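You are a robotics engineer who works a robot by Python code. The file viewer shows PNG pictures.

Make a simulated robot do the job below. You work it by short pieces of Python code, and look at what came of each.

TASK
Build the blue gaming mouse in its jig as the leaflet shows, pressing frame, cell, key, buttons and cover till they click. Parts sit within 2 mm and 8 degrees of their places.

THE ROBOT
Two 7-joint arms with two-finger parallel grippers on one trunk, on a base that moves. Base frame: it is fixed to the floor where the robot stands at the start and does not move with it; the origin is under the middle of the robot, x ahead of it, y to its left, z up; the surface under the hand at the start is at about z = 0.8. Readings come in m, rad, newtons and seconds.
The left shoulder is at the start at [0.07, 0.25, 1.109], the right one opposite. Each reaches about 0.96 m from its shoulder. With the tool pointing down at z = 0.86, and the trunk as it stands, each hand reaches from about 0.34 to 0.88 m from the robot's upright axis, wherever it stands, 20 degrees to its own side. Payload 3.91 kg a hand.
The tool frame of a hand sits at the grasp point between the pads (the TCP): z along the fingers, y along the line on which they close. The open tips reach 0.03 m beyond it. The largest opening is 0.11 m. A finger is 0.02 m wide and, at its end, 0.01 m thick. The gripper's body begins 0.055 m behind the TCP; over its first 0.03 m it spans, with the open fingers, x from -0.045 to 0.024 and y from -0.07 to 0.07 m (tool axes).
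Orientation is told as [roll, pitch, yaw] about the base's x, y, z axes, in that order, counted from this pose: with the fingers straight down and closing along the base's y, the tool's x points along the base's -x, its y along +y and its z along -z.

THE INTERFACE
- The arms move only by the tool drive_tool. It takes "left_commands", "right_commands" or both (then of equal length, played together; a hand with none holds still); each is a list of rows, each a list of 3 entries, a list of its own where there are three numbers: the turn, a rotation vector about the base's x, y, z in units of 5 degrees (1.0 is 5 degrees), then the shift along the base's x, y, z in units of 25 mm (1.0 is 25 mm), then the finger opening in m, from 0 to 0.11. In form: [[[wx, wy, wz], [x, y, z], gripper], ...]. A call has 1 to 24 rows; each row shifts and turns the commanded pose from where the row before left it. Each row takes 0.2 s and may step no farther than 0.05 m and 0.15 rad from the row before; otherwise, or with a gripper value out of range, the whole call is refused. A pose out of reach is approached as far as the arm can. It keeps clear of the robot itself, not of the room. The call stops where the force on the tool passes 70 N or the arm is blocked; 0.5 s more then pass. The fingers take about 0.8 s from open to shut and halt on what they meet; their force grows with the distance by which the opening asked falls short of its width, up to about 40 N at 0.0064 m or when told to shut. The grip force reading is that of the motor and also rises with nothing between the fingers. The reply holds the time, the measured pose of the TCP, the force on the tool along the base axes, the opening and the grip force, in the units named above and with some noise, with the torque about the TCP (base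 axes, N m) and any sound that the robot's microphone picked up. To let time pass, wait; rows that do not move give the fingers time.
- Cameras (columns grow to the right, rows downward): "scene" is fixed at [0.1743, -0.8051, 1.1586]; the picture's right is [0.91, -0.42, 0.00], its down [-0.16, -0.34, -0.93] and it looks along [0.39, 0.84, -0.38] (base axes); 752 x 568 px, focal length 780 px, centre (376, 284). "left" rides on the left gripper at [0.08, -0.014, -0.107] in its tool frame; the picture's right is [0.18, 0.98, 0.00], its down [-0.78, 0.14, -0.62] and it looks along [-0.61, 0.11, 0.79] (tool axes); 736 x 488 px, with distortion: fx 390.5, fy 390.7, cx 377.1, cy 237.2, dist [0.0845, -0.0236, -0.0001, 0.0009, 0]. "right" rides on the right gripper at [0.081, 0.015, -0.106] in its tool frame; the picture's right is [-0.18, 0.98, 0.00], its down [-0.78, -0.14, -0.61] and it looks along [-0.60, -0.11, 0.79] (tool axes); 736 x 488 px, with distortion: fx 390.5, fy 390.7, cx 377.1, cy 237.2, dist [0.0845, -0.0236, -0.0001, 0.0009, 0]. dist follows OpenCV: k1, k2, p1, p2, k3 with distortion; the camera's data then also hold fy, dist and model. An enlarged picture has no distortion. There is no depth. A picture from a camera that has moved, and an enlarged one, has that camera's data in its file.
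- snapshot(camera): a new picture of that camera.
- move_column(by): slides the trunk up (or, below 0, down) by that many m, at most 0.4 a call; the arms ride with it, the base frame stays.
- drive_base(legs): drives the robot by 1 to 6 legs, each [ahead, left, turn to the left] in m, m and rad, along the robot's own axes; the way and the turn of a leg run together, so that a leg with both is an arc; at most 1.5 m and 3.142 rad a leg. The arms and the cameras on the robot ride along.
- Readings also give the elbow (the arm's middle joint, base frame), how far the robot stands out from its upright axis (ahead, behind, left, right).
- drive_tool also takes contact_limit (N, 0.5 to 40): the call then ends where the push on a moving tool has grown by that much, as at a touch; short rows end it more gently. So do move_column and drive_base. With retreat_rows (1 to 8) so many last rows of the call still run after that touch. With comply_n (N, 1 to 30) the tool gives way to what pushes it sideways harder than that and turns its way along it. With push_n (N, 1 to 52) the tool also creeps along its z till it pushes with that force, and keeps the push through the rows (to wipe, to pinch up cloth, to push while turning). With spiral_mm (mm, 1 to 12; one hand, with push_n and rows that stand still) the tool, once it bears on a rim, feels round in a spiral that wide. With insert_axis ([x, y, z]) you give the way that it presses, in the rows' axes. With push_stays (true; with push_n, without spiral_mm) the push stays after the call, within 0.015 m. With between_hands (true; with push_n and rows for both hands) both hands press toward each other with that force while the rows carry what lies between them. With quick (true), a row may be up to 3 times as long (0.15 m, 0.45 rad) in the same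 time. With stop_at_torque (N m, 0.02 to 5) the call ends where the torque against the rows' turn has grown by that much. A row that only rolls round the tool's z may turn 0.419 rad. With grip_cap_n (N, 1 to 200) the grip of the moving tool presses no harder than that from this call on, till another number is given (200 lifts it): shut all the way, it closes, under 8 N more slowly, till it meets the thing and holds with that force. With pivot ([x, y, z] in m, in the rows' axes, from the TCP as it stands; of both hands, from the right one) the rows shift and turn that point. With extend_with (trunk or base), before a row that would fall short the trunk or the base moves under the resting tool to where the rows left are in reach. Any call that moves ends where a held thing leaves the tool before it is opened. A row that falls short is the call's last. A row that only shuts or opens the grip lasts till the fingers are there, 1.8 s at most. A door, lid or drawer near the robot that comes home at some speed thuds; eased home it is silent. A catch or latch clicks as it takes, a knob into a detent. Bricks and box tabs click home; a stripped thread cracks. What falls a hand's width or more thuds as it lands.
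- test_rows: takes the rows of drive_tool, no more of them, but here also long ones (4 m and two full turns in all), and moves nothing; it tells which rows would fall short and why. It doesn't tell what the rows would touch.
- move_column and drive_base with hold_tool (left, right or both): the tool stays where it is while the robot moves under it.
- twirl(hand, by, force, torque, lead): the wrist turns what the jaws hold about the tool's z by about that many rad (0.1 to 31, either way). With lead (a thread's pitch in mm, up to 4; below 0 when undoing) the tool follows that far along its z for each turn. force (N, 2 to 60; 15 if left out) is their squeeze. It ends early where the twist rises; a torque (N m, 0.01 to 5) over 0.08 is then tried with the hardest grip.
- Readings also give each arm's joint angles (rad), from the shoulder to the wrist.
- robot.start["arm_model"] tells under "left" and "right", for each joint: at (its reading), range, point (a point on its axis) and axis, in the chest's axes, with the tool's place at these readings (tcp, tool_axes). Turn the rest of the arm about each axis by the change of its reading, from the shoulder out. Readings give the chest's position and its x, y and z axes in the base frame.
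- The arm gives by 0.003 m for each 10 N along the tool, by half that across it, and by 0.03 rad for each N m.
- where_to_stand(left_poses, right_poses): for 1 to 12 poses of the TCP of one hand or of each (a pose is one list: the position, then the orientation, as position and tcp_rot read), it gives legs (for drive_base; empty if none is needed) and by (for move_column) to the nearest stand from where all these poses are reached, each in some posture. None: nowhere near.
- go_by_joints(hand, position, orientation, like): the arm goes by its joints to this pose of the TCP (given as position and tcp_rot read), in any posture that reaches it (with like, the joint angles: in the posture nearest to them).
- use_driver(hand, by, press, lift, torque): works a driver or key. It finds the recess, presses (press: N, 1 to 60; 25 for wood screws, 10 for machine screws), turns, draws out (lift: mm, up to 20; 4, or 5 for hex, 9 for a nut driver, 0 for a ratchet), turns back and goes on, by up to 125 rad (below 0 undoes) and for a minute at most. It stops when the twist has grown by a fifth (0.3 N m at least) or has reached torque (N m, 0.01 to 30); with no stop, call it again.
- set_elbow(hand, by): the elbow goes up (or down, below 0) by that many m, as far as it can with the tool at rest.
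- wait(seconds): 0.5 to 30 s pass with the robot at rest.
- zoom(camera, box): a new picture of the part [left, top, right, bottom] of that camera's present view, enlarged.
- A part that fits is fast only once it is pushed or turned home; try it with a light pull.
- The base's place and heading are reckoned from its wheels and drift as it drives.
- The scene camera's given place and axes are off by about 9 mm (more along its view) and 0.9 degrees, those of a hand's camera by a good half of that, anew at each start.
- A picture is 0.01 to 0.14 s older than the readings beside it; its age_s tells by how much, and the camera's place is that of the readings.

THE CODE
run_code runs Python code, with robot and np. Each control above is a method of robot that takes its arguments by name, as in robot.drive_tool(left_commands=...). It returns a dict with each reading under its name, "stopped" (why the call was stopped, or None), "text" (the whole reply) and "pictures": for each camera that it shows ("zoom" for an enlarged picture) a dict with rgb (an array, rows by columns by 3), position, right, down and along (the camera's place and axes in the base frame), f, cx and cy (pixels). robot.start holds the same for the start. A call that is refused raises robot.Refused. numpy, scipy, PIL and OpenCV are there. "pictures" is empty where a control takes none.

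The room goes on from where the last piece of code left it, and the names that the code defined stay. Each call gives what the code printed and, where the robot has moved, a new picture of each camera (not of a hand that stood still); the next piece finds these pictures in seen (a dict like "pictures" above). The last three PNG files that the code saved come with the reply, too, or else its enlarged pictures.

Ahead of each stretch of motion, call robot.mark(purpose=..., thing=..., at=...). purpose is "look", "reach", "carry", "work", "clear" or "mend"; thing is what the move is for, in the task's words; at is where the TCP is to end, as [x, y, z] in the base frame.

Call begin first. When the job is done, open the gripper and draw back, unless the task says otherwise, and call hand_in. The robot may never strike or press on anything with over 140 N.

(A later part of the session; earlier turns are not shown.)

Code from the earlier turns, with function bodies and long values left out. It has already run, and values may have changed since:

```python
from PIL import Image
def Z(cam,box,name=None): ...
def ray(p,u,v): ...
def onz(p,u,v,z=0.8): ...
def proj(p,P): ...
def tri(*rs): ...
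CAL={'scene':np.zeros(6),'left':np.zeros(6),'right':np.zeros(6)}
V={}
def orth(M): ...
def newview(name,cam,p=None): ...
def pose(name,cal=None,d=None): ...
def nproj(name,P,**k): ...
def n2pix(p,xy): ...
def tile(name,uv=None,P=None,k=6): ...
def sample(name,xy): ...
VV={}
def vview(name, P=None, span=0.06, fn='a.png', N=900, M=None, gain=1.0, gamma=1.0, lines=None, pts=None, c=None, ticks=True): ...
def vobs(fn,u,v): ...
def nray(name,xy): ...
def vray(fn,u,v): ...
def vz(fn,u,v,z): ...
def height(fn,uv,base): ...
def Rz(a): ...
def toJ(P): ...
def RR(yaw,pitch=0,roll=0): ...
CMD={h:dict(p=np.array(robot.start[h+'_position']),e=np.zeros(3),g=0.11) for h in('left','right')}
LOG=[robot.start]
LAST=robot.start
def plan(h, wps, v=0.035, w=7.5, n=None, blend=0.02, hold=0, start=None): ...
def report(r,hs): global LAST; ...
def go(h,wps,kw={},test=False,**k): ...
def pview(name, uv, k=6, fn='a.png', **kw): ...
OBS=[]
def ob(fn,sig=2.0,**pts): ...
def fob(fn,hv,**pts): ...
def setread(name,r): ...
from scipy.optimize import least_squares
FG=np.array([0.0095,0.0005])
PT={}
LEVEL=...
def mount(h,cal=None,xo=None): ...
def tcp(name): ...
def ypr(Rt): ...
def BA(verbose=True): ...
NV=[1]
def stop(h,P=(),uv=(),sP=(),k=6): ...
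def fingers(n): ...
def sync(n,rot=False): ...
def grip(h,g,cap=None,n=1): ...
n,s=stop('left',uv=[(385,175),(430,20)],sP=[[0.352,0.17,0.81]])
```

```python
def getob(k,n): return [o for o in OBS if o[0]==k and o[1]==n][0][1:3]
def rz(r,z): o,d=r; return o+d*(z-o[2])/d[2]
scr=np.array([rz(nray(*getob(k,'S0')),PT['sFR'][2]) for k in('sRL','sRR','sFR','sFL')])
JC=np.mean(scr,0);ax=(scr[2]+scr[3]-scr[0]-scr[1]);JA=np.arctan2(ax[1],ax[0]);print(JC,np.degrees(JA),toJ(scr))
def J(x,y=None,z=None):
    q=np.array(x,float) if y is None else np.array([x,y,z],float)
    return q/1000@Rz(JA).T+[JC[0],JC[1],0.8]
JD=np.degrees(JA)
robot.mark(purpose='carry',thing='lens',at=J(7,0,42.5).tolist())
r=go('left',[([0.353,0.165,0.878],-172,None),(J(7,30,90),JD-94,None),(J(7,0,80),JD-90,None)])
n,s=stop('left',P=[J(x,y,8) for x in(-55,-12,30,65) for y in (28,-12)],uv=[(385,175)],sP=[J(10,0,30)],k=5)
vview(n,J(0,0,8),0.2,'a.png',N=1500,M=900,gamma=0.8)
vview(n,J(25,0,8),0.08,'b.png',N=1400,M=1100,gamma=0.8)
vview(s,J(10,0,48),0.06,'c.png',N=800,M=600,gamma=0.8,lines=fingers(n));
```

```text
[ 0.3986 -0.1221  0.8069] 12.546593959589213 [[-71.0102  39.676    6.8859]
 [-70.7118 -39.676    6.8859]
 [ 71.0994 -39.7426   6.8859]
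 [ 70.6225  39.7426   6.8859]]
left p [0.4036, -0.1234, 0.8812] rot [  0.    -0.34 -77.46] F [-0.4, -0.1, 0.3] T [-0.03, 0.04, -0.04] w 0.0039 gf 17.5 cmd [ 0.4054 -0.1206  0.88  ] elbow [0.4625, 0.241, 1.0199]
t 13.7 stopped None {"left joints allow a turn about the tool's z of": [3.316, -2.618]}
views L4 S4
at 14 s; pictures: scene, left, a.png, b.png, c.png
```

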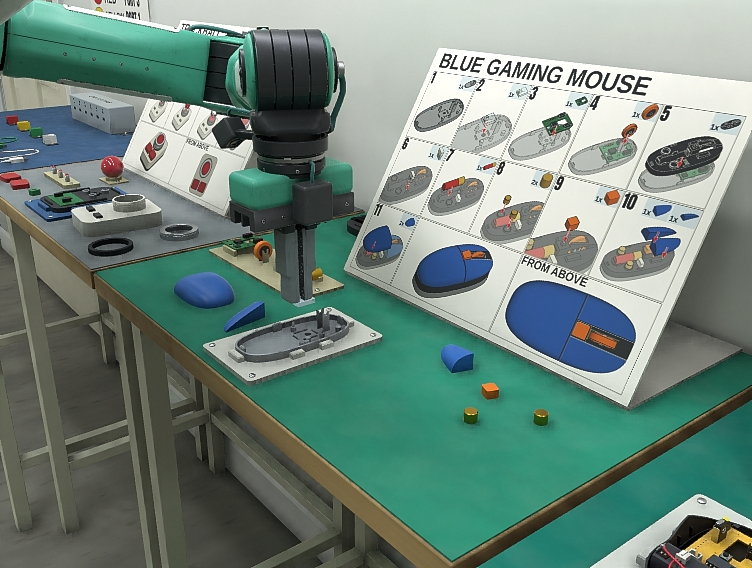

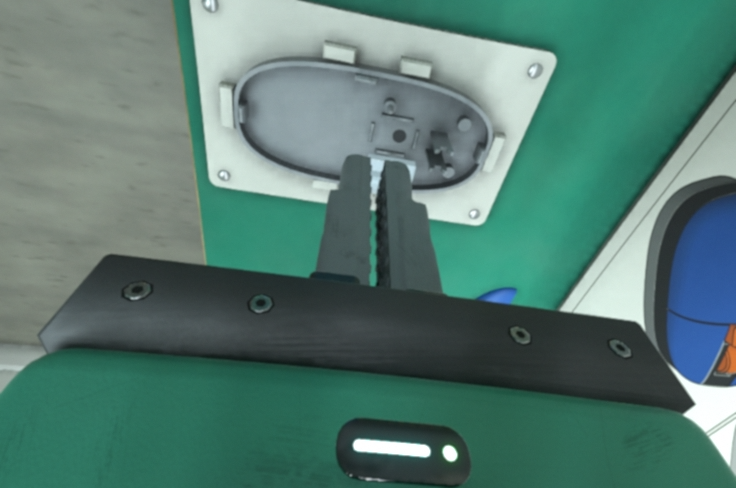

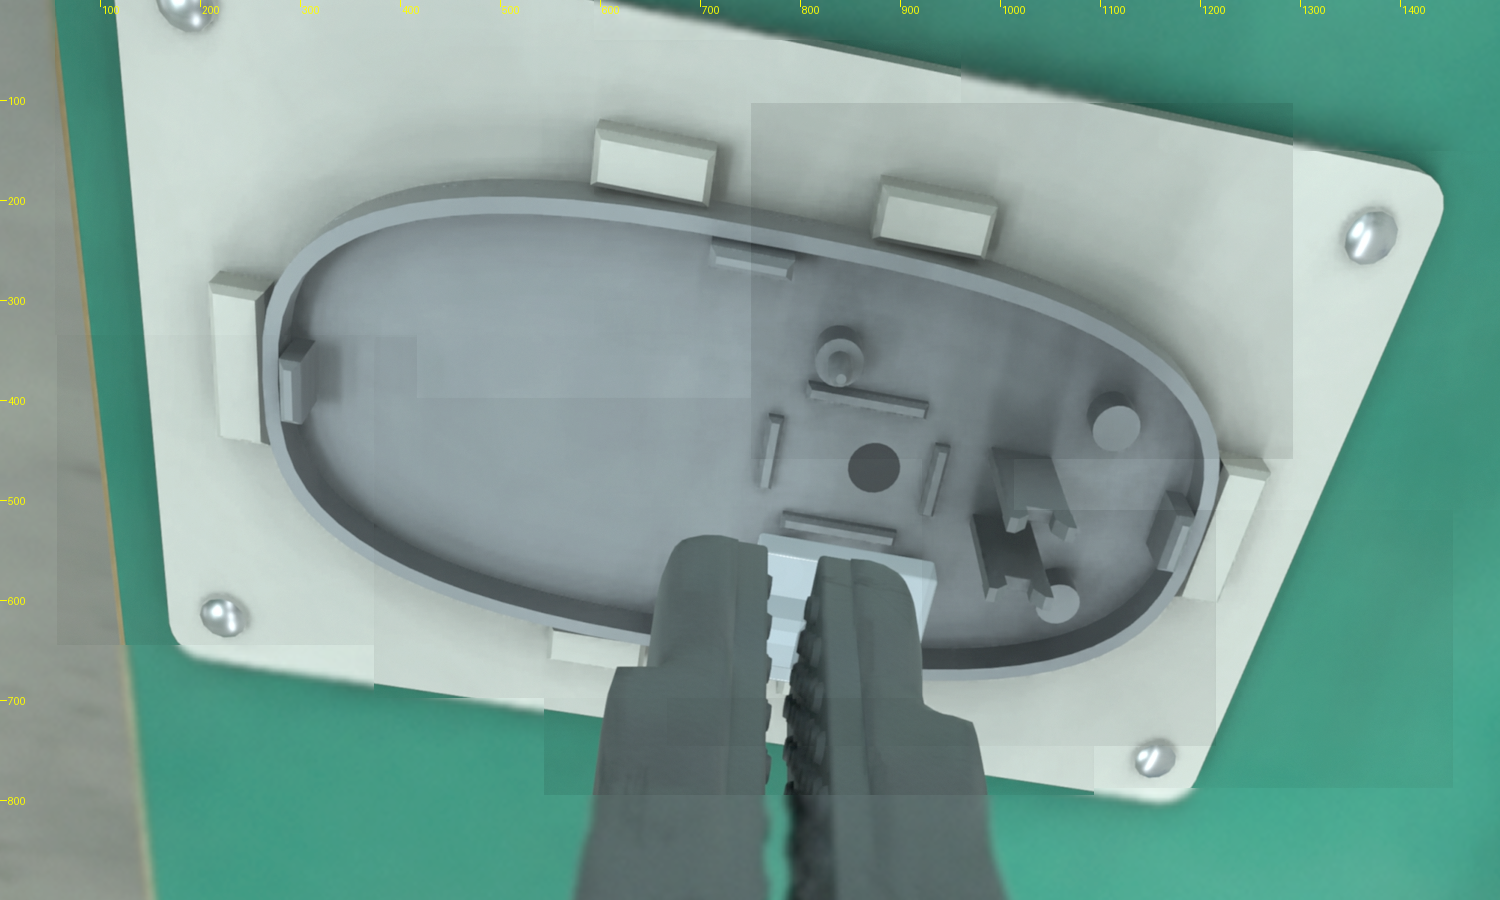

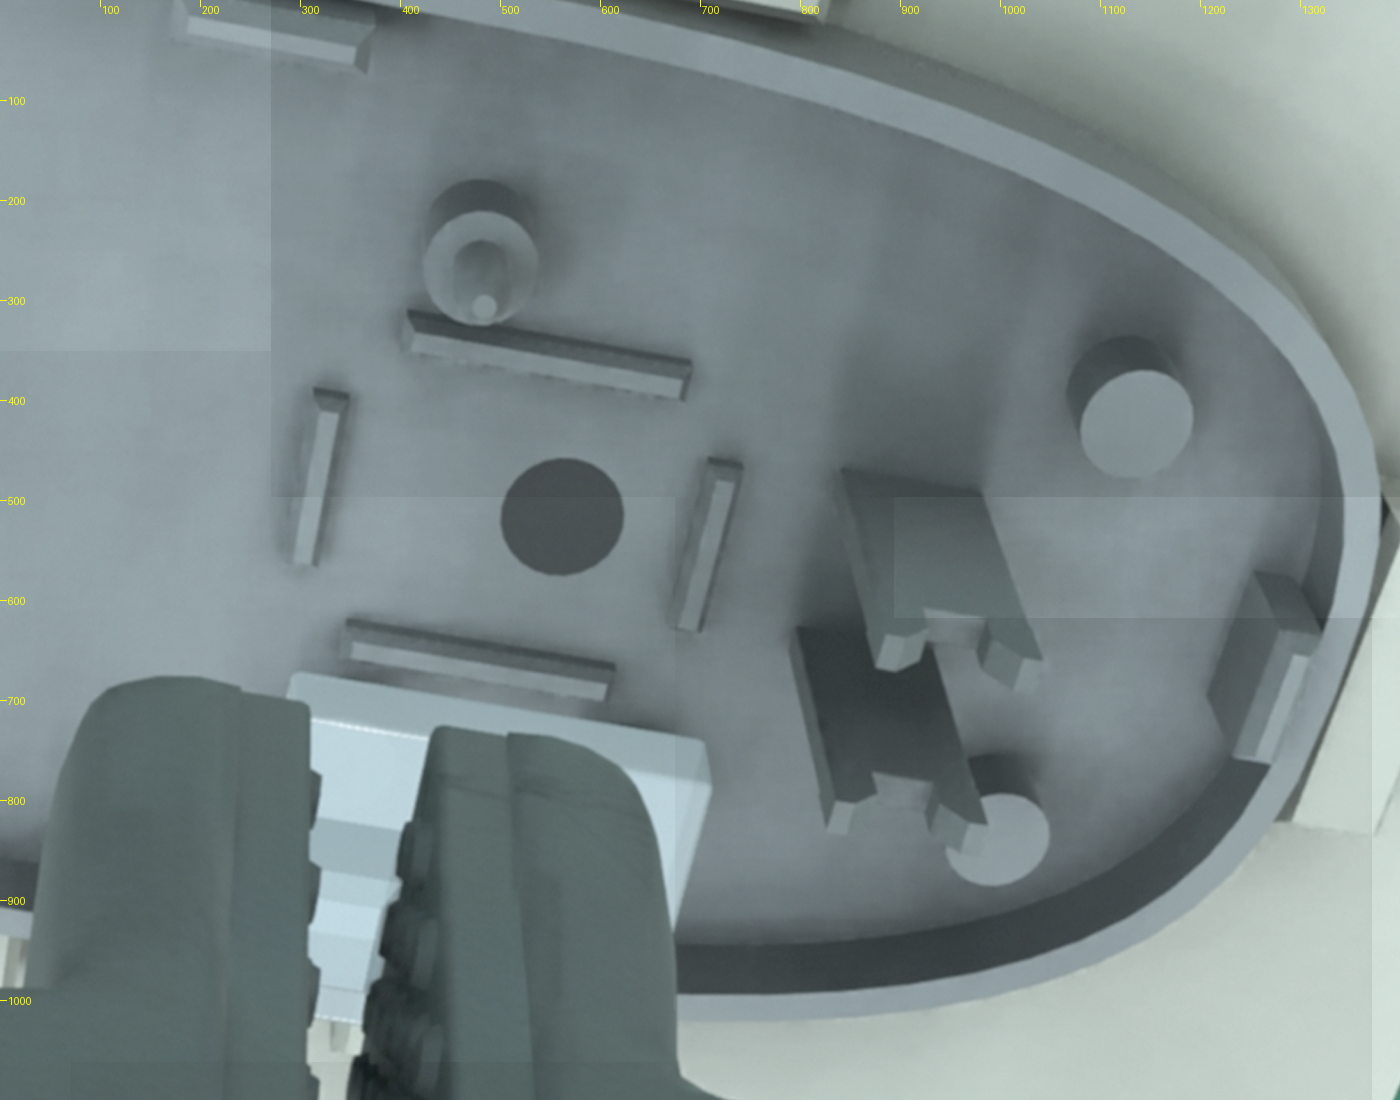

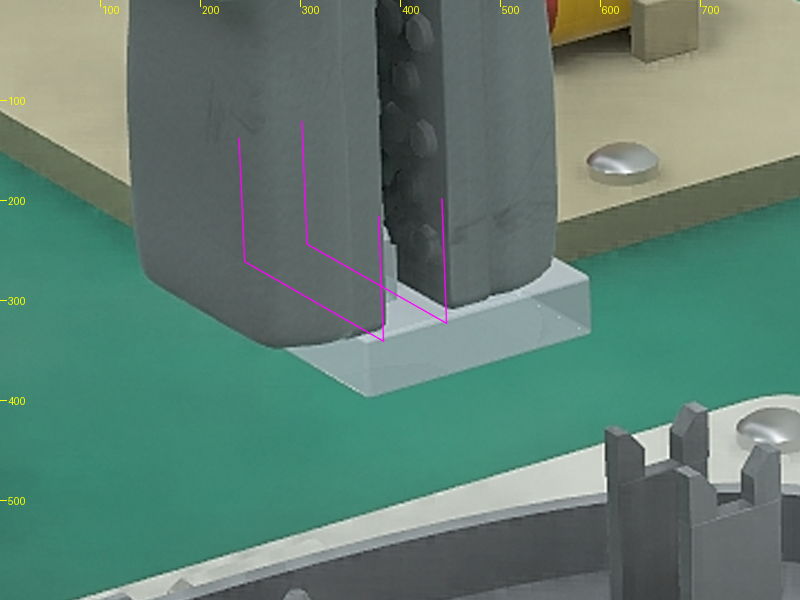

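```python
def oldview(*a,**k):
    c=CAL['scene'].copy(); CAL['scene']=np.zeros(6); vview(*a,**k); CAL['scene']=c
oldview('S0',[0.415,-0.14,0.82],0.08,'/tmp/x.jpg',N=1200)
ob('/tmp/x.jpg',hole=(543,477),pinL=(321,294),pinR=(748,383),postL=(325,368),postFR=(998,365),postRR=(540,525),fkLR=(677,110),fkLF=(768,85),fkRR=(759,157),fkRF=(850,132),blkRR=(382,734),blkRF=(816,593))
ob('b.png',hole=(562.5,517),pinL=(484,307),postL=(481,268),postFR=(997,839),postFL=(1137,424),fkLR=(889,655),fkLF=(1027,676),fkRR=(840,817),fkRF=(972,840))
ob('a.png',sig=1.5,sFL=(1371,236),sFR=(1155,758),sRR=(224,614),blkLR=(653,167),blkLF=(934,224))
fob('c.png',n,D=(385,328),C=(448,308)); fob('b.png',n,A=(312,703),B=(431,724))
LEVEL.append(['fkLR','fkLF','fkRR','fkRF']);LEVEL.append(['postL','postFR','postFL','postRR'])
BA()
scr=np.array([rz(nray(*getob('sRL','S0')),PT['sFR'][2])]+[PT[k] for k in('sRR','sFR','sFL')])
JC=np.mean(scr,0);ax=(scr[2]+scr[3]-scr[0]-scr[1]);JA=np.arctan2(ax[1],ax[0]);JD=np.degrees(JA);print(JC,JD,toJ(scr))
for k in 'hole pinL postL postFR fkLR fkLF fkRR fkRF'.split(): print(k,toJ(PT[k]).round(2))
zf=PT['hole'][2]
for nm,uv in dict(ribB_FL=(350,393),ribB_RL=(314,387),ribF_RL=(708,457),ribF_FL=(744,464),ribL_RL=(408,310),ribL_FL=(693,361),ribR_RL=(347,618),ribR_FL=(616,664)).items(): print(nm,toJ(vz('b.png',*uv,zf)).round(2))
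def fitpart(obs,x0,tilt=5):
    # obs: (file,u,v,model point mm); x = place in jig frame mm, yaw,pitch,roll deg
    O=[(vobs(f,u,v),np.array(m,float),VV[f][2]) for f,u,v,m in obs]
    def res(x):
        R=RR(*x[3:]).as_matrix()
        return np.concatenate([(nproj(n,J(x[:3]+R@m))-xy)*f/2.5 for (n,xy),m,f in O]+[x[4:]/tilt])
    s=least_squares(res,np.array(x0,float)); print('part',s.x.round(2),'res',np.linalg.norm(s.fun[:-2].reshape(-1,2),axis=1).round(1)); return s.x
x=fitpart([('b.png',705,741,(10,8,0)),('b.png',293,672,(-10,8,0)),('b.png',712,785,(10,8,4.5)),('c.png',369,397,(-10,-8,0)),('c.png',592,331,(10,-8,0)),('c.png',590,277,(10,-8,4.5))],[14,0,45,0,0,0])
print(toJ(tcp(n)[0]))
```

```text
BA rms 0.4 bad [] finger [0.3 0.3 1.2 0.5 0.3 0.5 0.6 0.4 0.2 1.3 0.4 1.4 0.2 0.7 0.7 0.3 0.4 0.7 0.3 1.4 0.2 0.5 0.3 0.3]
{'scene': array([-0.0077,  0.0036,  0.0011,  0.0034,  0.0056, -0.0015]), 'left': array([-0.0002,  0.0036, -0.0056, -0.0018,  0.0098, -0.0022]), 'right': array([ 0.0013,  0.0074, -0.0046,  0.007 ,  0.0003,  0.0143])} [0.0096 0.0008]
R0 d [-0.0003  0.     -0.0003  0.0012  0.0003  0.0003] tcp [ 0.4809 -0.1378  1.1092] [ 0.03 -0.04 -0.02] tcp-read [-0.0001  0.0006  0.0004] w 0.1099 0.1098
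L0 d [ 0.0006  0.0012 -0.0004  0.0003  0.0001  0.0003] tcp [0.484  0.2715 1.0851] [0.04 0.09 0.04] tcp-read [-0.0006 -0.0003  0.0006] w 0.1101 0.1103
L1 d [ 0.0012  0.0001 -0.0006 -0.      0.0006  0.0001] tcp [0.4142 0.1957 1.0205] [-88.22   0.13  -0.12] tcp-read [-0.0004 -0.0007  0.0008] w 0.059 0.0588
R1 d [ 0.0001  0.0004  0.0008 -0.0008  0.0001 -0.0006] tcp [ 0.4868 -0.3379  1.2017] [ 0.17 -0.06  0.19] tcp-read [-0.0003 -0.0007 -0.001 ] w 0.0499 0.0499
L2 d [ 0.0003 -0.0002 -0.0001 -0.0023 -0.0003 -0.0002] tcp [0.3502 0.1697 0.8539] [-175.7     0.24    0.01] tcp-read [-0.0002 -0.0006 -0.0006] w 0.0189 0.019
L4 d [ 0.0003 -0.0001  0.0004 -0.0005  0.0003  0.0007] tcp [ 0.4032 -0.1229  0.8812] [-77.5   -0.34   0.04] tcp-read [-0.0004  0.0005 -0.    ] w 0.0039 0.0039
[ 0.3988 -0.122   0.8061] 12.612002298160569 [[-71.0911  39.8515   6.0894]
 [-70.9444 -39.8515   6.0904]
 [ 71.0717 -39.9887   6.0894]
 [ 70.9638  39.9887   6.0868]]
hole [16.95 -0.17  7.48]
pinL [ 8.93 14.83 18.02]
postL [ 8.97 14.81 12.43]
postFR [ 45.97 -13.16  12.45]
fkLR [32.06  4.74 29.1 ]
fkLF [39.54  4.8  29.03]
fkRR [32.14 -4.95 29.04]
fkRF [39.54 -5.07 29.  ]
ribB_FL [3.71 4.84 7.48]
ribB_RL [1.68 4.82 7.48]
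ribF_RL [24.26  4.81  7.48]
ribF_FL [26.37  4.78  7.48]
ribL_RL [ 5.99 10.06  7.48]
ribL_FL [22.09 10.09  7.48]
ribR_RL [ 5.98 -8.53  7.48]
ribR_FL [22.05 -8.55  7.48]
part [10.64 -2.01 45.13  0.1  -0.18 -0.89] res [0.1 0.6 0.5 0.4 0.4 0.4]
[ 4.1081 -1.8282 81.1883]
at 14 s; pictures: none, as the robot has not moved
```

```python
from scipy.ndimage import gaussian_filter1d
def edges(name,P,Nn,rng=2.5,ch=0,thr=25,step=0.04,sg=2):
    # P, Nn in base frame; returns observed edge points (normalised picture coordinates) where brightness falls along Nn
    t=np.arange(-rng,rng+1e-6,step)/1000; Q=P[:,None,:]+t[None,:,None]*Nn[:,None,:]; xy=nproj(name,Q)
    raw=sample(name,xy).astype(float); im=raw[...,ch] if np.isscalar(ch) else raw@np.array(ch,float)
    g=-gaussian_filter1d(im,sg,axis=1,order=1); j=g[:,4:-4].argmax(1)+4; i=np.arange(len(P))
    k=int(0.3/step); con=im[i,np.maximum(j-k,0)]-im[i,np.minimum(j+k,len(t)-1)]
    ok=(con>thr)&(raw.sum(2).min(1)>0)
    return ok,xy[i,j],t[j],raw[i,np.maximum(j-k,0)]
PL=dict(x0=-79,x1=79,y0=-48,y1=48,z=5.3)
def platemodel(x0,x1,y0,y1,z):
    P=[];N=[]
    for x in np.arange(-73,74,2.0): P+=[[x,y0,z],[x,y1,z]];N+=[[0,-1,0],[0,1,0]]
    for y in np.arange(-42,43,2.0): P+=[[x0,y,z],[x1,y,z]];N+=[[-1,0,0],[1,0,0]]
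    return np.array(P),np.array(N,float)
def backz(name,xy,z,**k):
    o,R=pose(name,**k); d=np.c_[xy,np.ones(len(xy))]@R.T; return o+d*((z-o[2])/d[:,2])[:,None]
for uv in[(300,60),(480,60),(300,190),(480,190)]: tile('L4',uv,k=3)
P,N=platemodel(**PL)
for nm in('L4','S0'):
    ok,xy,t,c=edges(nm,J(P),N@Rz(JA).T); ok&=c[:,0]>130; Q=toJ(backz(nm,xy,0.8+PL['z']/1000))
    for nn,a in(([0,-1,0],1),([0,1,0],1),([-1,0,0],0),([1,0,0],0)):
        m=ok&(N==nn).all(1); m&=abs(Q[:,a]-np.median(Q[m,a]))<0.6; pf=np.polyfit(Q[m,1-a],Q[m,a],1); print(nm,nn,m.sum(),pf,np.std(Q[m,a]-np.polyval(pf,Q[m,1-a])).round(3))
```

```text
L4 [0, -1, 0] 46 [  0.0006 -48.4971] 0.033
L4 [0, 1, 0] 48 [ 0.0006 47.8242] 0.016
L4 [-1, 0, 0] 41 [  0.0003 -79.1305] 0.014
L4 [1, 0, 0] 43 [-0.0024 79.127 ] 0.012
S0 [0, -1, 0] 74 [  0.0001 -48.0584] 0.047
S0 [0, 1, 0] 71 [ 0.0004 47.9029] 0.054
S0 [-1, 0, 0] 43 [ -0.0004 -78.9716] 0.022
S0 [1, 0, 0] 43 [-0.0011 79.0972] 0.04
at 14 s; pictures: 103_zoom.png, 104_zoom.png, 105_zoom.png
```

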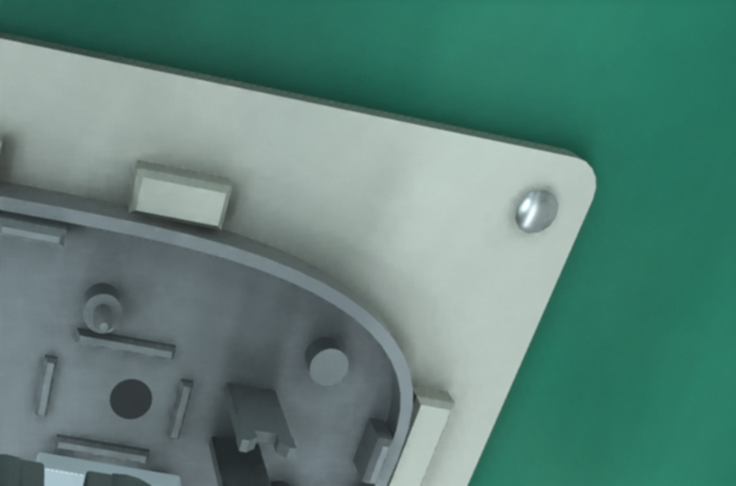

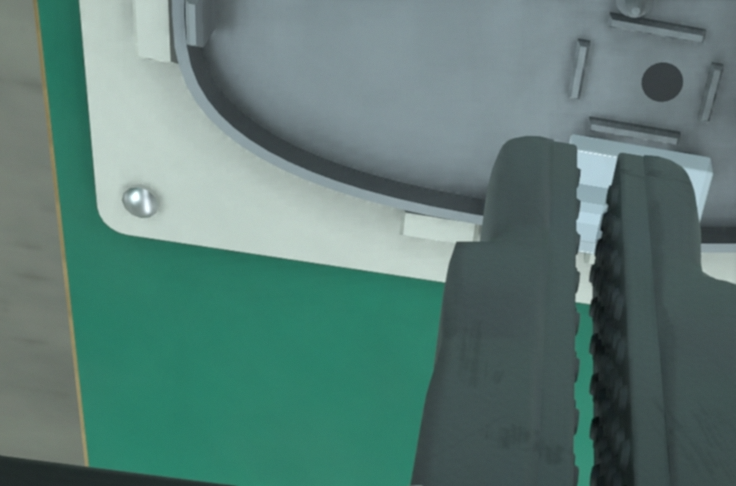

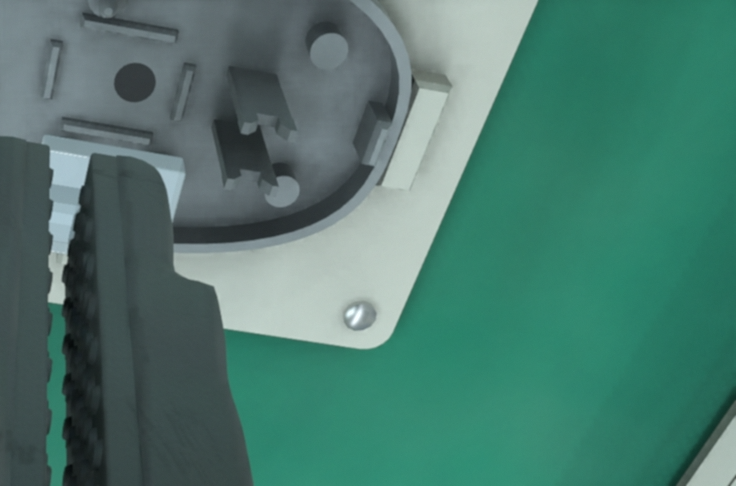

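```python
def nopic(): Image.new('RGB',(8,8)).save('n.png')
def platecorners(nm):
    P,N=platemodel(**PL); ok,xy,t,c=edges(nm,J(P),N@Rz(JA).T); ok&=c[:,0]>130; Q=toJ(backz(nm,xy,0.8+PL['z']/1000)); L=[]
    for nn,a in(([0,-1,0],1),([0,1,0],1),([-1,0,0],0),([1,0,0],0)):
        m=ok&(N==nn).all(1); m&=abs(Q[:,a]-np.median(Q[m,a]))<0.5; L.append(np.polyfit(Q[m,1-a],Q[m,a],1))
    for k,iy,ix in(('cRR',0,2),('cRL',1,2),('cFR',0,3),('cFL',1,3)):
        y=np.polyval(L[iy],L[ix][1]); x=np.polyval(L[ix],y); OBS.append((k,nm,nproj(nm,J(x,y,PL['z'])),0.5/(6*V[nm]['p']['f'])))
platecorners('L4');platecorners('S0');LEVEL.append(['cRR','cRL','cFR','cFL'])
def rejig():
    global JC,JA,JD
    c=np.array([PT[k] for k in('cRL','cRR','cFR','cFL')]); JC=c.mean(0); ax=c[2]+c[3]-c[0]-c[1]; JA=np.arctan2(ax[1],ax[0]); JD=np.degrees(JA); print(JC,JD,toJ(c).round(2).tolist())
def toJ(P): return (np.array(P)-JC+[0,0,.005])@Rz(JA)*1000
def J(x,y=None,z=None):
    q=np.array(x,float) if y is None else np.array([x,y,z],float)
    return q/1000@Rz(JA).T+JC-[0,0,.005]
BA(False); rejig()
for k in 'hole pinL postL postFR fkLR fkLF fkRR fkRF'.split(): print(k,toJ(PT[k]).round(2))
c=toJ(PT['cFL']);c2=toJ(PT['cFR']);hx=(c[0]+c2[0])/2;hy=(c[1]-c2[1])/2
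PL=dict(x0=-hx,x1=hx,y0=-hy,y1=hy,z=5.0)
def locate(nm,models=None,extra=(),tiles=True):
    v=V[nm]; h=v['cam']
    if tiles:
        for uv in[(130,80),(368,80),(606,80),(130,235),(368,235),(606,235)]: tile(nm,uv,k=3)
    if models is None: models=[platemodel(**PL)+(dict(),lambda c:c[:,0]>120)]
    t,Rm=mount(h)
    for rng in(3.0,1.0):
        A=[]
        for P,N,kw,f in models:
            ok,xy,tt,c=edges(nm,J(P),N@Rz(JA).T,rng=rng,**kw); ok&=f(c); A.append((J(P)[ok],(N@Rz(JA).T)[ok],xy[ok]))
        P,N,xy=[np.concatenate(a) for a in zip(*A)] if A else (np.zeros((0,3)),np.zeros((0,3)),np.zeros((0,2)))
        def res(d):
            o,R=pose(nm,d=d); Rt=R@Rm.T; E=Rt@v['read'][1].T
            return np.concatenate([((backz(nm,xy,P[:,2],d=d)-P)*N).sum(1)/0.0002,d[:3]/.001,d[3:]/.002,(o-Rt@t-v['read'][0])/.001,np.array([E[2,1],E[0,2],E[1,0]])/.002]+[(nproj(nm,Pw,d=d)-vobs(fn,u,w)[1])*VV[fn][2]/2 for fn,u,w,Pw in extra])
        s=least_squares(res,v['d'],x_scale=1e-3,loss='soft_l1',f_scale=1.0)
        s=least_squares(res,s.x,x_scale=1e-3,loss='cauchy',f_scale=1.0); v['d']=s.x
    e=s.fun[:len(P)]*0.2; p,R=tcp(nm); inl=abs(e)<0.25; NJ=N[inl]@Rz(JA)
    print(nm,'edges',inl.sum(),'/',len(P),'xy',(NJ**2).sum(0)[:2].round(0),'rms',np.std(e[inl]).round(3) if inl.any() else 0,'tcpJ',toJ(p).round(2),'yprJ',ypr(Rz(-JA)@R).round(2),'tcp-read',((p-v['read'][0])*1000).round(1))
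    return toJ(p)
t4=locate('L4',tiles=False)
zf=PT['hole'][2]
q={nm:toJ(vz('b.png',*uv,zf)) for nm,uv in dict(a=(350,393),b=(708,457),c=(408,310),d=(347,618),e=(314,387)).items()};print(q)
x=fitpart([('b.png',705,741,(10,8,0)),('b.png',293,672,(-10,8,0)),('b.png',712,785,(10,8,4.5)),('c.png',369,397,(-10,-8,0)),('c.png',592,331,(10,-8,0)),('c.png',590,277,(10,-8,4.5))],[14,0,45,0,0,0])
off=t4-x[:3]; seat=toJ(PT['hole'])-[3,0,0]; print(off,seat)
sync('L4')
r=go('left',[(J(seat+off+[0,0,3.5]),None,None)],n=4)
n,s=stop('left',uv=[(395,165)],sP=[J(10,0,15)]); t5=locate(n); print('lens at',t5-off)
vview(n,J(14,3,10),0.05,'a.png',N=800,gamma=0.8)
vview(s,J(14,0,12),0.05,'b.png',N=800,M=500,gamma=0.8);
```

```text
BA rms 0.39 bad [] finger [0.3 0.3 1.2 0.5 0.3 0.5 0.5 0.4 0.3 1.2 0.3 1.4 0.2 0.7 0.7 0.3 0.4 0.7 0.3 1.6 0.2 0.6 0.2 0.3]
[ 0.3988 -0.1222  0.8053] 12.622121553864865 [[-78.99, 48.08, 4.98], [-79.06, -48.08, 5.02], [79.06, -48.05, 5.01], [78.99, 48.05, 4.99]]
hole [16.99  0.08  7.07]
pinL [ 8.99 15.07 17.62]
postL [ 9.02 15.05 12.02]
postFR [ 45.98 -12.93  12.03]
fkLR [32.1   4.97 28.69]
fkLF [39.57  5.02 28.63]
fkRR [32.17 -4.71 28.63]
fkRF [39.57 -4.84 28.59]
L4 edges 184 / 184 xy [85. 99.] rms 0.022 tcpJ [ 4.16 -1.69 80.75] yprJ [-90.14  -0.27   0.04] tcp-read [-0.4  0.5 -0.2]
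{'a': array([3.7451, 5.0918, 7.0704]), 'b': array([24.2798,  5.0487,  7.0704]), 'c': array([ 6.0312, 10.3019,  7.0704]), 'd': array([ 5.9988, -8.257 ,  7.0704]), 'e': array([1.7126, 5.0714, 7.0704])}
part [10.68 -1.82 44.74  0.05 -0.19 -0.89] res [0.1 0.8 0.5 0.5 0.4 0.4]
[-6.5197  0.1289 36.0062] [13.9851  0.0789  7.0704]
left p [0.4081, -0.1188, 0.8436] rot [ -0.06  -0.11 -77.58] F [-0.3, -0.7, 1.7] T [-0.01, 0.04, 0.02] w 0.0039 gf 17.0 cmd [ 0.406  -0.1204  0.8468] elbow [0.4565, 0.25, 1.0033]
t 14.8 stopped None {"left joints allow a turn about the tool's z of": [3.316, -2.618]}
views L5 S5
L5 edges 202 / 202 xy [ 86. 116.] rms 0.017 tcpJ [ 9.62  1.02 44.9 ] yprJ [-90.23  -0.06   0.01] tcp-read [-0.1 -0.3  1.6]
lens at [16.1356  0.8933  8.8918]
at 15 s; pictures: scene, left, a.png, b.png
```

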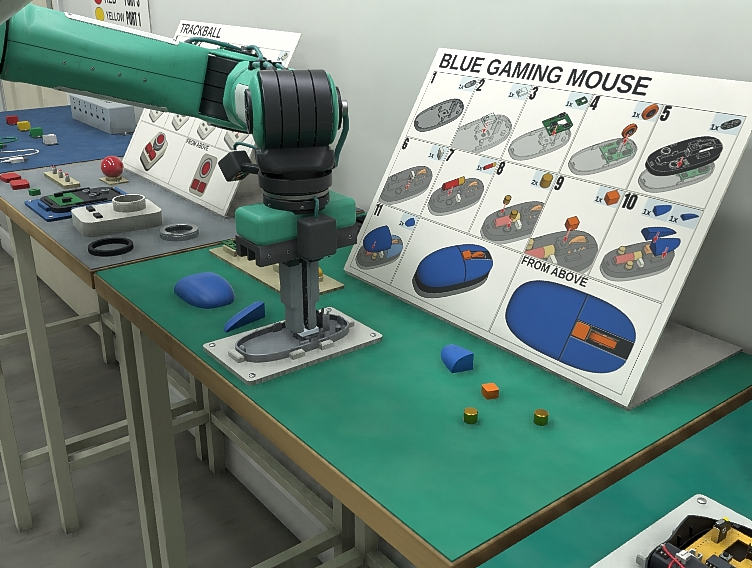

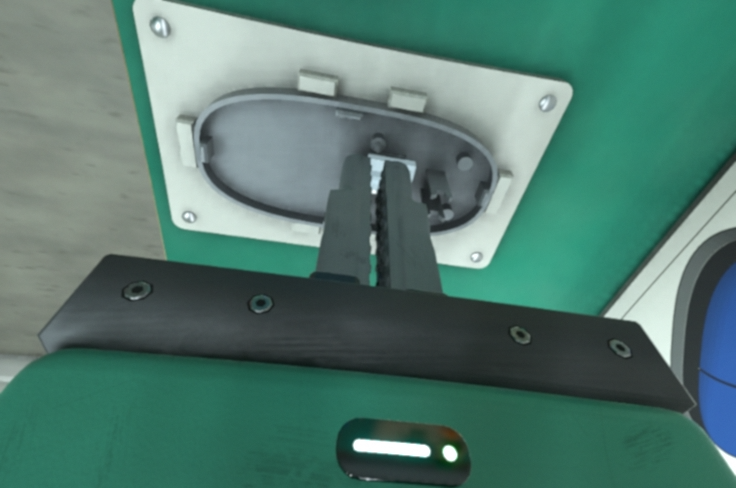

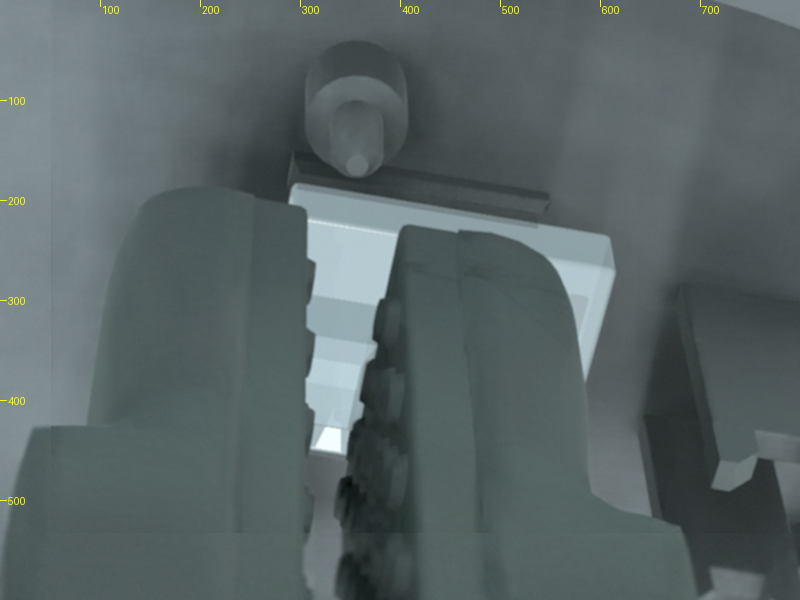

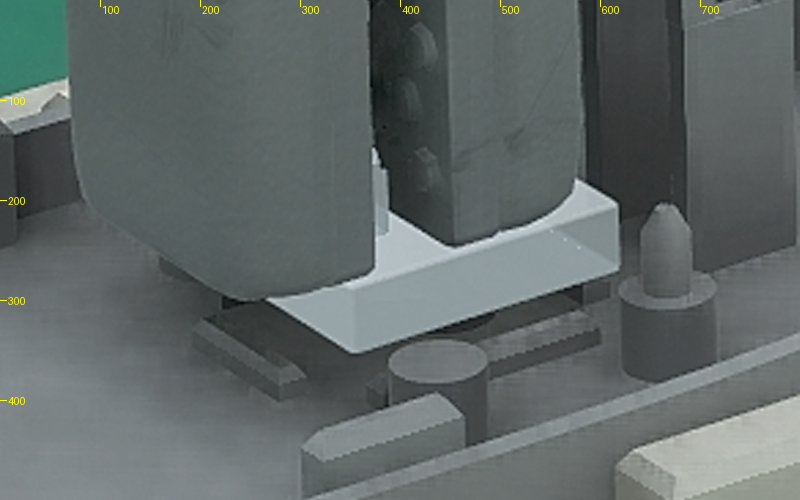

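```python
for r in LOG: print(r['clock'],r['chest position'],r['chest axes'][2],r['chest axes'][0][1],r['left_position'],r['right_position'],r['left_joint angles'],r['robot x, y, heading'],r['trunk travel left (down, up)'])
print([ (k,V[k]['p']['position'],V[k]['p']['age_s'],V[k]['tiles'][-1]['position']) for k in('L2','L3','L4','L5')], seen['left']['position'])
```

```text
0.0 [0.0046, -0.0001, 1.1088] [0.0038, 0.0005, 1.0] 0.0 [0.4846, 0.2718, 1.0845] [0.481, -0.1384, 1.1088] [1.557, 0.942, -1.07, 2.023, 1.789, -2.011, 1.126] [-0.0002, 0.0001, -0.004] [-0.544, 0.396]
4.0 [0.0023, -0.0016, 1.1097] [0.0031, -0.0003, 1.0] 0.0 [0.4146, 0.1964, 1.0197] [0.4871, -0.3372, 1.2027] [1.653, 0.895, -1.332, 2.278, 1.81, -1.766, -0.129] [-0.0002, 0.0001, -0.004] [-0.544, 0.396]
7.1 [0.0034, -0.0008, 1.1111] [0.0031, -0.0004, 1.0] 0.0 [0.3504, 0.1703, 0.8545] [0.4875, -0.3375, 1.2024] [1.321, 0.862, -1.557, 2.464, 1.326, -1.588, -1.468] [-0.0002, 0.0001, -0.004] [-0.544, 0.396]
8.1 [0.0035, -0.0008, 1.1111] [0.0032, -0.0004, 1.0] 0.0 [0.3511, 0.1702, 0.8362] [0.4876, -0.3376, 1.2023] [1.286, 0.86, -1.583, 2.449, 1.272, -1.567, -1.477] [-0.0002, 0.0001, -0.004] [-0.544, 0.396]
10.0 [0.0035, -0.0008, 1.1111] [0.0031, -0.0004, 1.0] 0.0 [0.3519, 0.1704, 0.8361] [0.4876, -0.3375, 1.2024] [1.29, 0.86, -1.581, 2.445, 1.279, -1.571, -1.48] [-0.0002, 0.0001, -0.004] [-0.544, 0.396]
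13.7 [0.0036, -0.0015, 1.1084] [0.0035, -0.0016, 1.0] 0.0001 [0.4036, -0.1234, 0.8812] [0.4881, -0.3375, 1.2023] [1.344, 0.03, -1.471, 1.848, 1.37, -1.714, 0.438] [-0.0002, 0.0001, -0.004] [-0.544, 0.396]
14.8 [0.0036, -0.0015, 1.1084] [0.0035, -0.0017, 1.0] 0.0 [0.4081, -0.1188, 0.8436] [0.4882, -0.3379, 1.2021] [1.3, 0.047, -1.518, 1.831, 1.314, -1.674, 0.41] [-0.0002, 0.0001, -0.004] [-0.544, 0.396]
[('L2', array([0.4282, 0.1901, 0.9614]), 0.022, array([0.4282, 0.1901, 0.9614])), ('L3', array([0.4294, 0.1893, 0.9431]), 0.047, array([0.4294, 0.1893, 0.9431])), ('L4', array([ 0.3715, -0.0471,  0.9874]), 0.053, array([ 0.3715, -0.0471,  0.9874])), ('L5', array([ 0.3753, -0.044 ,  0.9521]), 0.033, array([ 0.3753, -0.044 ,  0.9521]))] [ 0.3753 -0.044   0.9521]
at 15 s; pictures: none, as the robot has not moved
```

```python
r=robot.wait(seconds=1.0); report(r,['left']); print(r['left_joint angles'])
n,s=stop('left'); t6=locate(n); print('lens at',t6-off); nopic()
```

```text
left p [0.4082, -0.1188, 0.8436] rot [ -0.17  -0.11 -77.58] F [-0.5, -1.1, 1.5] T [0.02, 0.02, -0.02] w 0.0039 gf 17.3 cmd [ 0.406  -0.1204  0.8468] elbow [0.4565, 0.25, 1.0033]
t 15.8 stopped None {'left_mean force': [-0.28, 0.07, 1.39], 'right_mean force': [0.04, -0.17, -0.17]}
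[1.3, 0.047, -1.518, 1.831, 1.314, -1.674, 0.41]
views L6 S6
L6 edges 201 / 201 xy [ 86. 115.] rms 0.018 tcpJ [ 9.71  1.03 44.88] yprJ [-90.21  -0.07  -0.02] tcp-read [-0.1 -0.3  1.5]
lens at [16.2313  0.9005  8.8781]
at 16 s; pictures: scene, n.png
```

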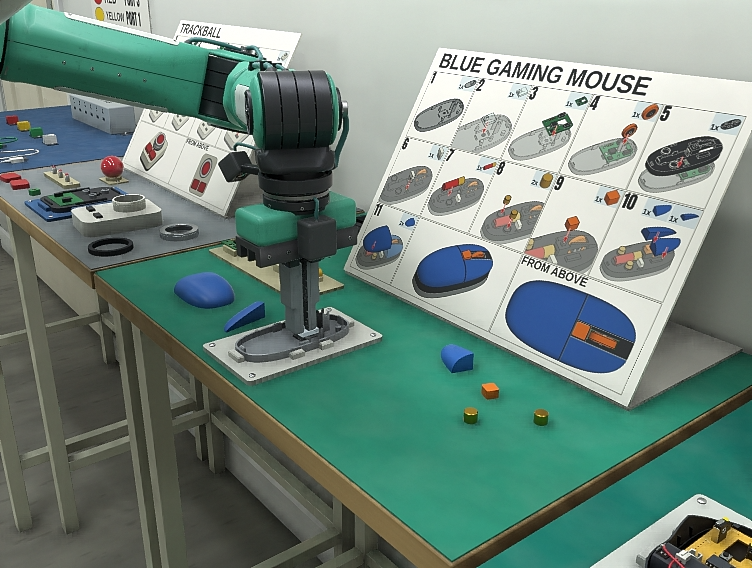

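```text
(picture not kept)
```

```python
def nudge(h,d,n=2,g=None,dyaw=0,kw={},hold=0,de=None):
    e=CMD[h]['e']+([dyaw,0,0] if de is None else de)
    return go(h,[(CMD[h]['p']+Rz(JA)@np.array(d,float)/1000,e,g)],n=n,kw=kw,hold=hold)
sync('L6')
r=nudge('left',[-2.2,-0.8,0.4]); print(r['left_joint angles'])
n,s=stop('left'); t7=locate(n); print('lens at',t7-off,'moved',t7-t6); nopic()
```

```text
left p [0.4066, -0.1189, 0.8456] rot [ -0.06  -0.11 -77.58] F [0.1, 0.0, 0.4] T [0.02, -0.02, 0.04] w 0.0039 gf 17.6 cmd [ 0.4061 -0.1203  0.8455] elbow [0.4586, 0.2504, 1.005]
t 16.6 stopped None {"left joints allow a turn about the tool's z of": [3.316, -2.618]}
[1.299, 0.044, -1.518, 1.836, 1.314, -1.676, 0.417]
views L7 S7
L7 edges 201 / 201 xy [ 86. 115.] rms 0.021 tcpJ [ 7.14  0.93 45.47] yprJ [-90.2   -0.08   0.03] tcp-read [-1.  -0.8  0.1]
lens at [13.6614  0.8048  9.4651] moved [-2.5699 -0.0957  0.587 ]
at 17 s; pictures: scene, n.png
```

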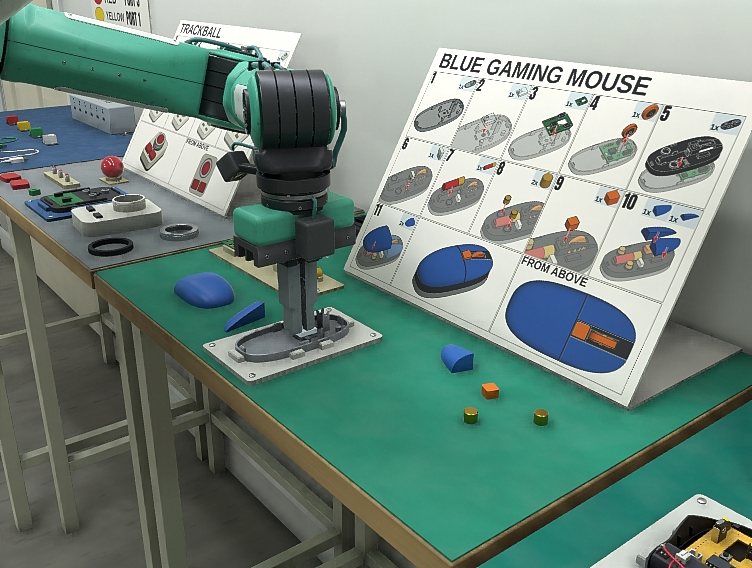

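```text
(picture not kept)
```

```python
r=nudge('left',[0.25,-0.6,-2.4],n=3)
n,s=stop('left',uv=[(395,165)],sP=[J(10,0,15)]); t8=locate(n); print('lens at',t8-off,'moved',t8-t7)
vview(n,J(14,3,10),0.05,'a.png',N=700,gamma=0.8)
vview(s,J(14,0,12),0.05,'b.png',N=700,M=450,gamma=0.8);
```

```text
left p [0.4062, -0.1209, 0.8443] rot [ -0.06  -0.11 -77.58] F [0.0, -0.1, -0.2] T [-0.04, 0.0, -0.02] w 0.0039 gf 18.0 cmd [ 0.4065 -0.1209  0.8431] elbow [0.4541, 0.2462, 1.0054]
t 17.6 stopped None {"left joints allow a turn about the tool's z of": [3.316, -2.618]}
views L8 S8
L8 edges 200 / 201 xy [ 86. 114.] rms 0.02 tcpJ [ 6.98  0.01 43.43] yprJ [-90.2   -0.06   0.02] tcp-read [-0.6  0.2 -0.6]
lens at [13.499  -0.1155  7.4243] moved [-0.1624 -0.9203 -2.0408]
at 18 s; pictures: scene, a.png, b.png
```

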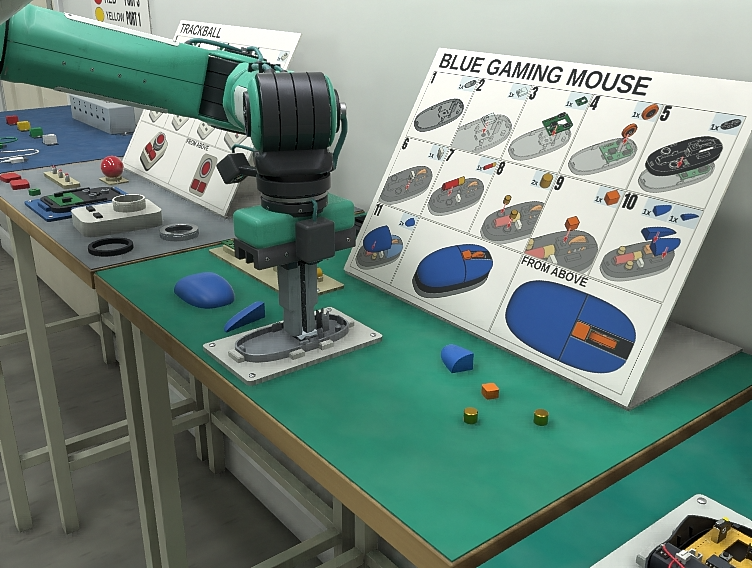

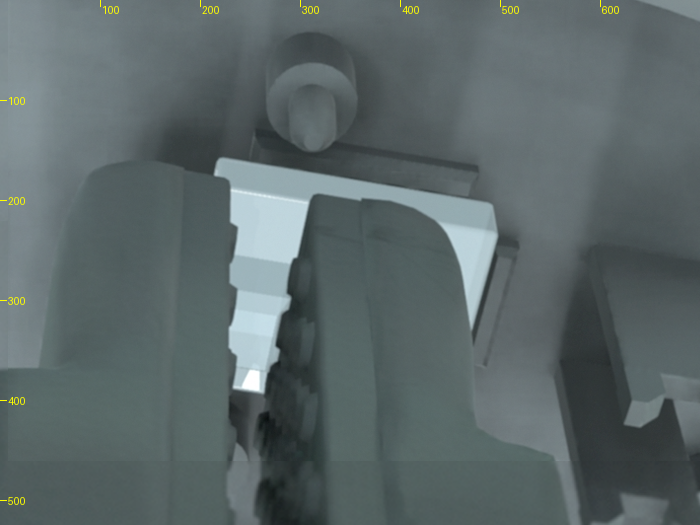

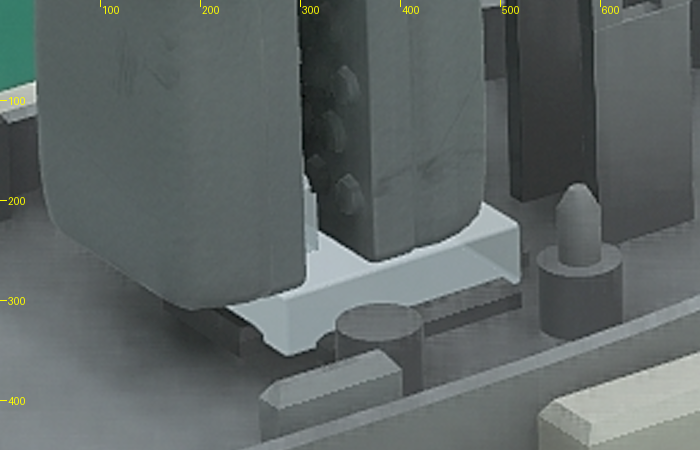

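```python
for k in 'hL hR pcbRL pcbRR swL swR winRR winFL dongT trayS'.split(): print(k,toJ(PT[k]).round(2))
pc=toJ(PT['hL'])+[30,-15,0]; print(pc)
robot.mark(purpose='clear',thing='lens',at=J(7,0,80).tolist())
r=grip('left',0.014)
robot.mark(purpose='reach',thing='circuit board',at=J(pc+[0,0,31]).tolist())
r=go('left',[(J(7,0,80),None,0.014),(J(pc+[-10,-40,72]),JD-5,0.048),(J(pc+[0,0,46]),JD,0.048)],hold=1)
n,s=stop('left',P=[J(pc+[-20,0,0]),J(pc+[0,14,3]),J(pc+[0,-14,3])],sP=[J(pc+[0,0,10]),J(14,0,10)],k=4)
vview(n,J(pc+[-8,0,0]),0.09,'a.png',N=1000,gamma=0.8,pts=list(PT.values()),lines=fingers(n))
vview(s,J(14,0,10),0.05,'b.png',N=700,M=450,gamma=0.8);
```

```text
hL [ 83.18 297.35  13.43]
hR [ 98.15 267.36  13.42]
pcbRL [ 76.24 302.38  13.4 ]
pcbRR [ 76.2  262.31  13.38]
swL [116.85 296.31  19.47]
swR [116.83 268.33  19.45]
winRR [101.12 275.42  13.38]
winFL [119.08 289.34  13.38]
dongT [ 95.13 178.26  22.54]
trayS [95.15 98.44  4.65]
[113.1757 282.351   13.4285]
left p [0.4067, -0.1205, 0.8444] rot [ -0.17   0.   -77.58] F [-0.2, 0.7, -0.6] T [0.01, -0.02, 0.0] w 0.0141 gf 0.0 cmd [ 0.4065 -0.1209  0.8431] elbow [0.4541, 0.2462, 1.0054]
t 18.6 stopped None {'left_mean force': [0.03, 0.24, 0.07], 'right_mean force': [-0.07, -0.13, 0.16], "left joints allow a turn about the tool's z of": [3.316, -2.618]}
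left p [0.4457, 0.1805, 0.8587] rot [ 0.11 -0.06 12.72] F [-0.2, -0.4, 0.8] T [0.0, -0.02, 0.04] w 0.0479 gf 0.1 cmd [0.4475 0.1781 0.8597] elbow [0.3359, 0.5359, 1.0135]
t 22.1 stopped None {"left joints allow a turn about the tool's z of": [4.538, -1.571]}
views L9 S9
at 22 s; pictures: scene, left, a.png, b.png
```

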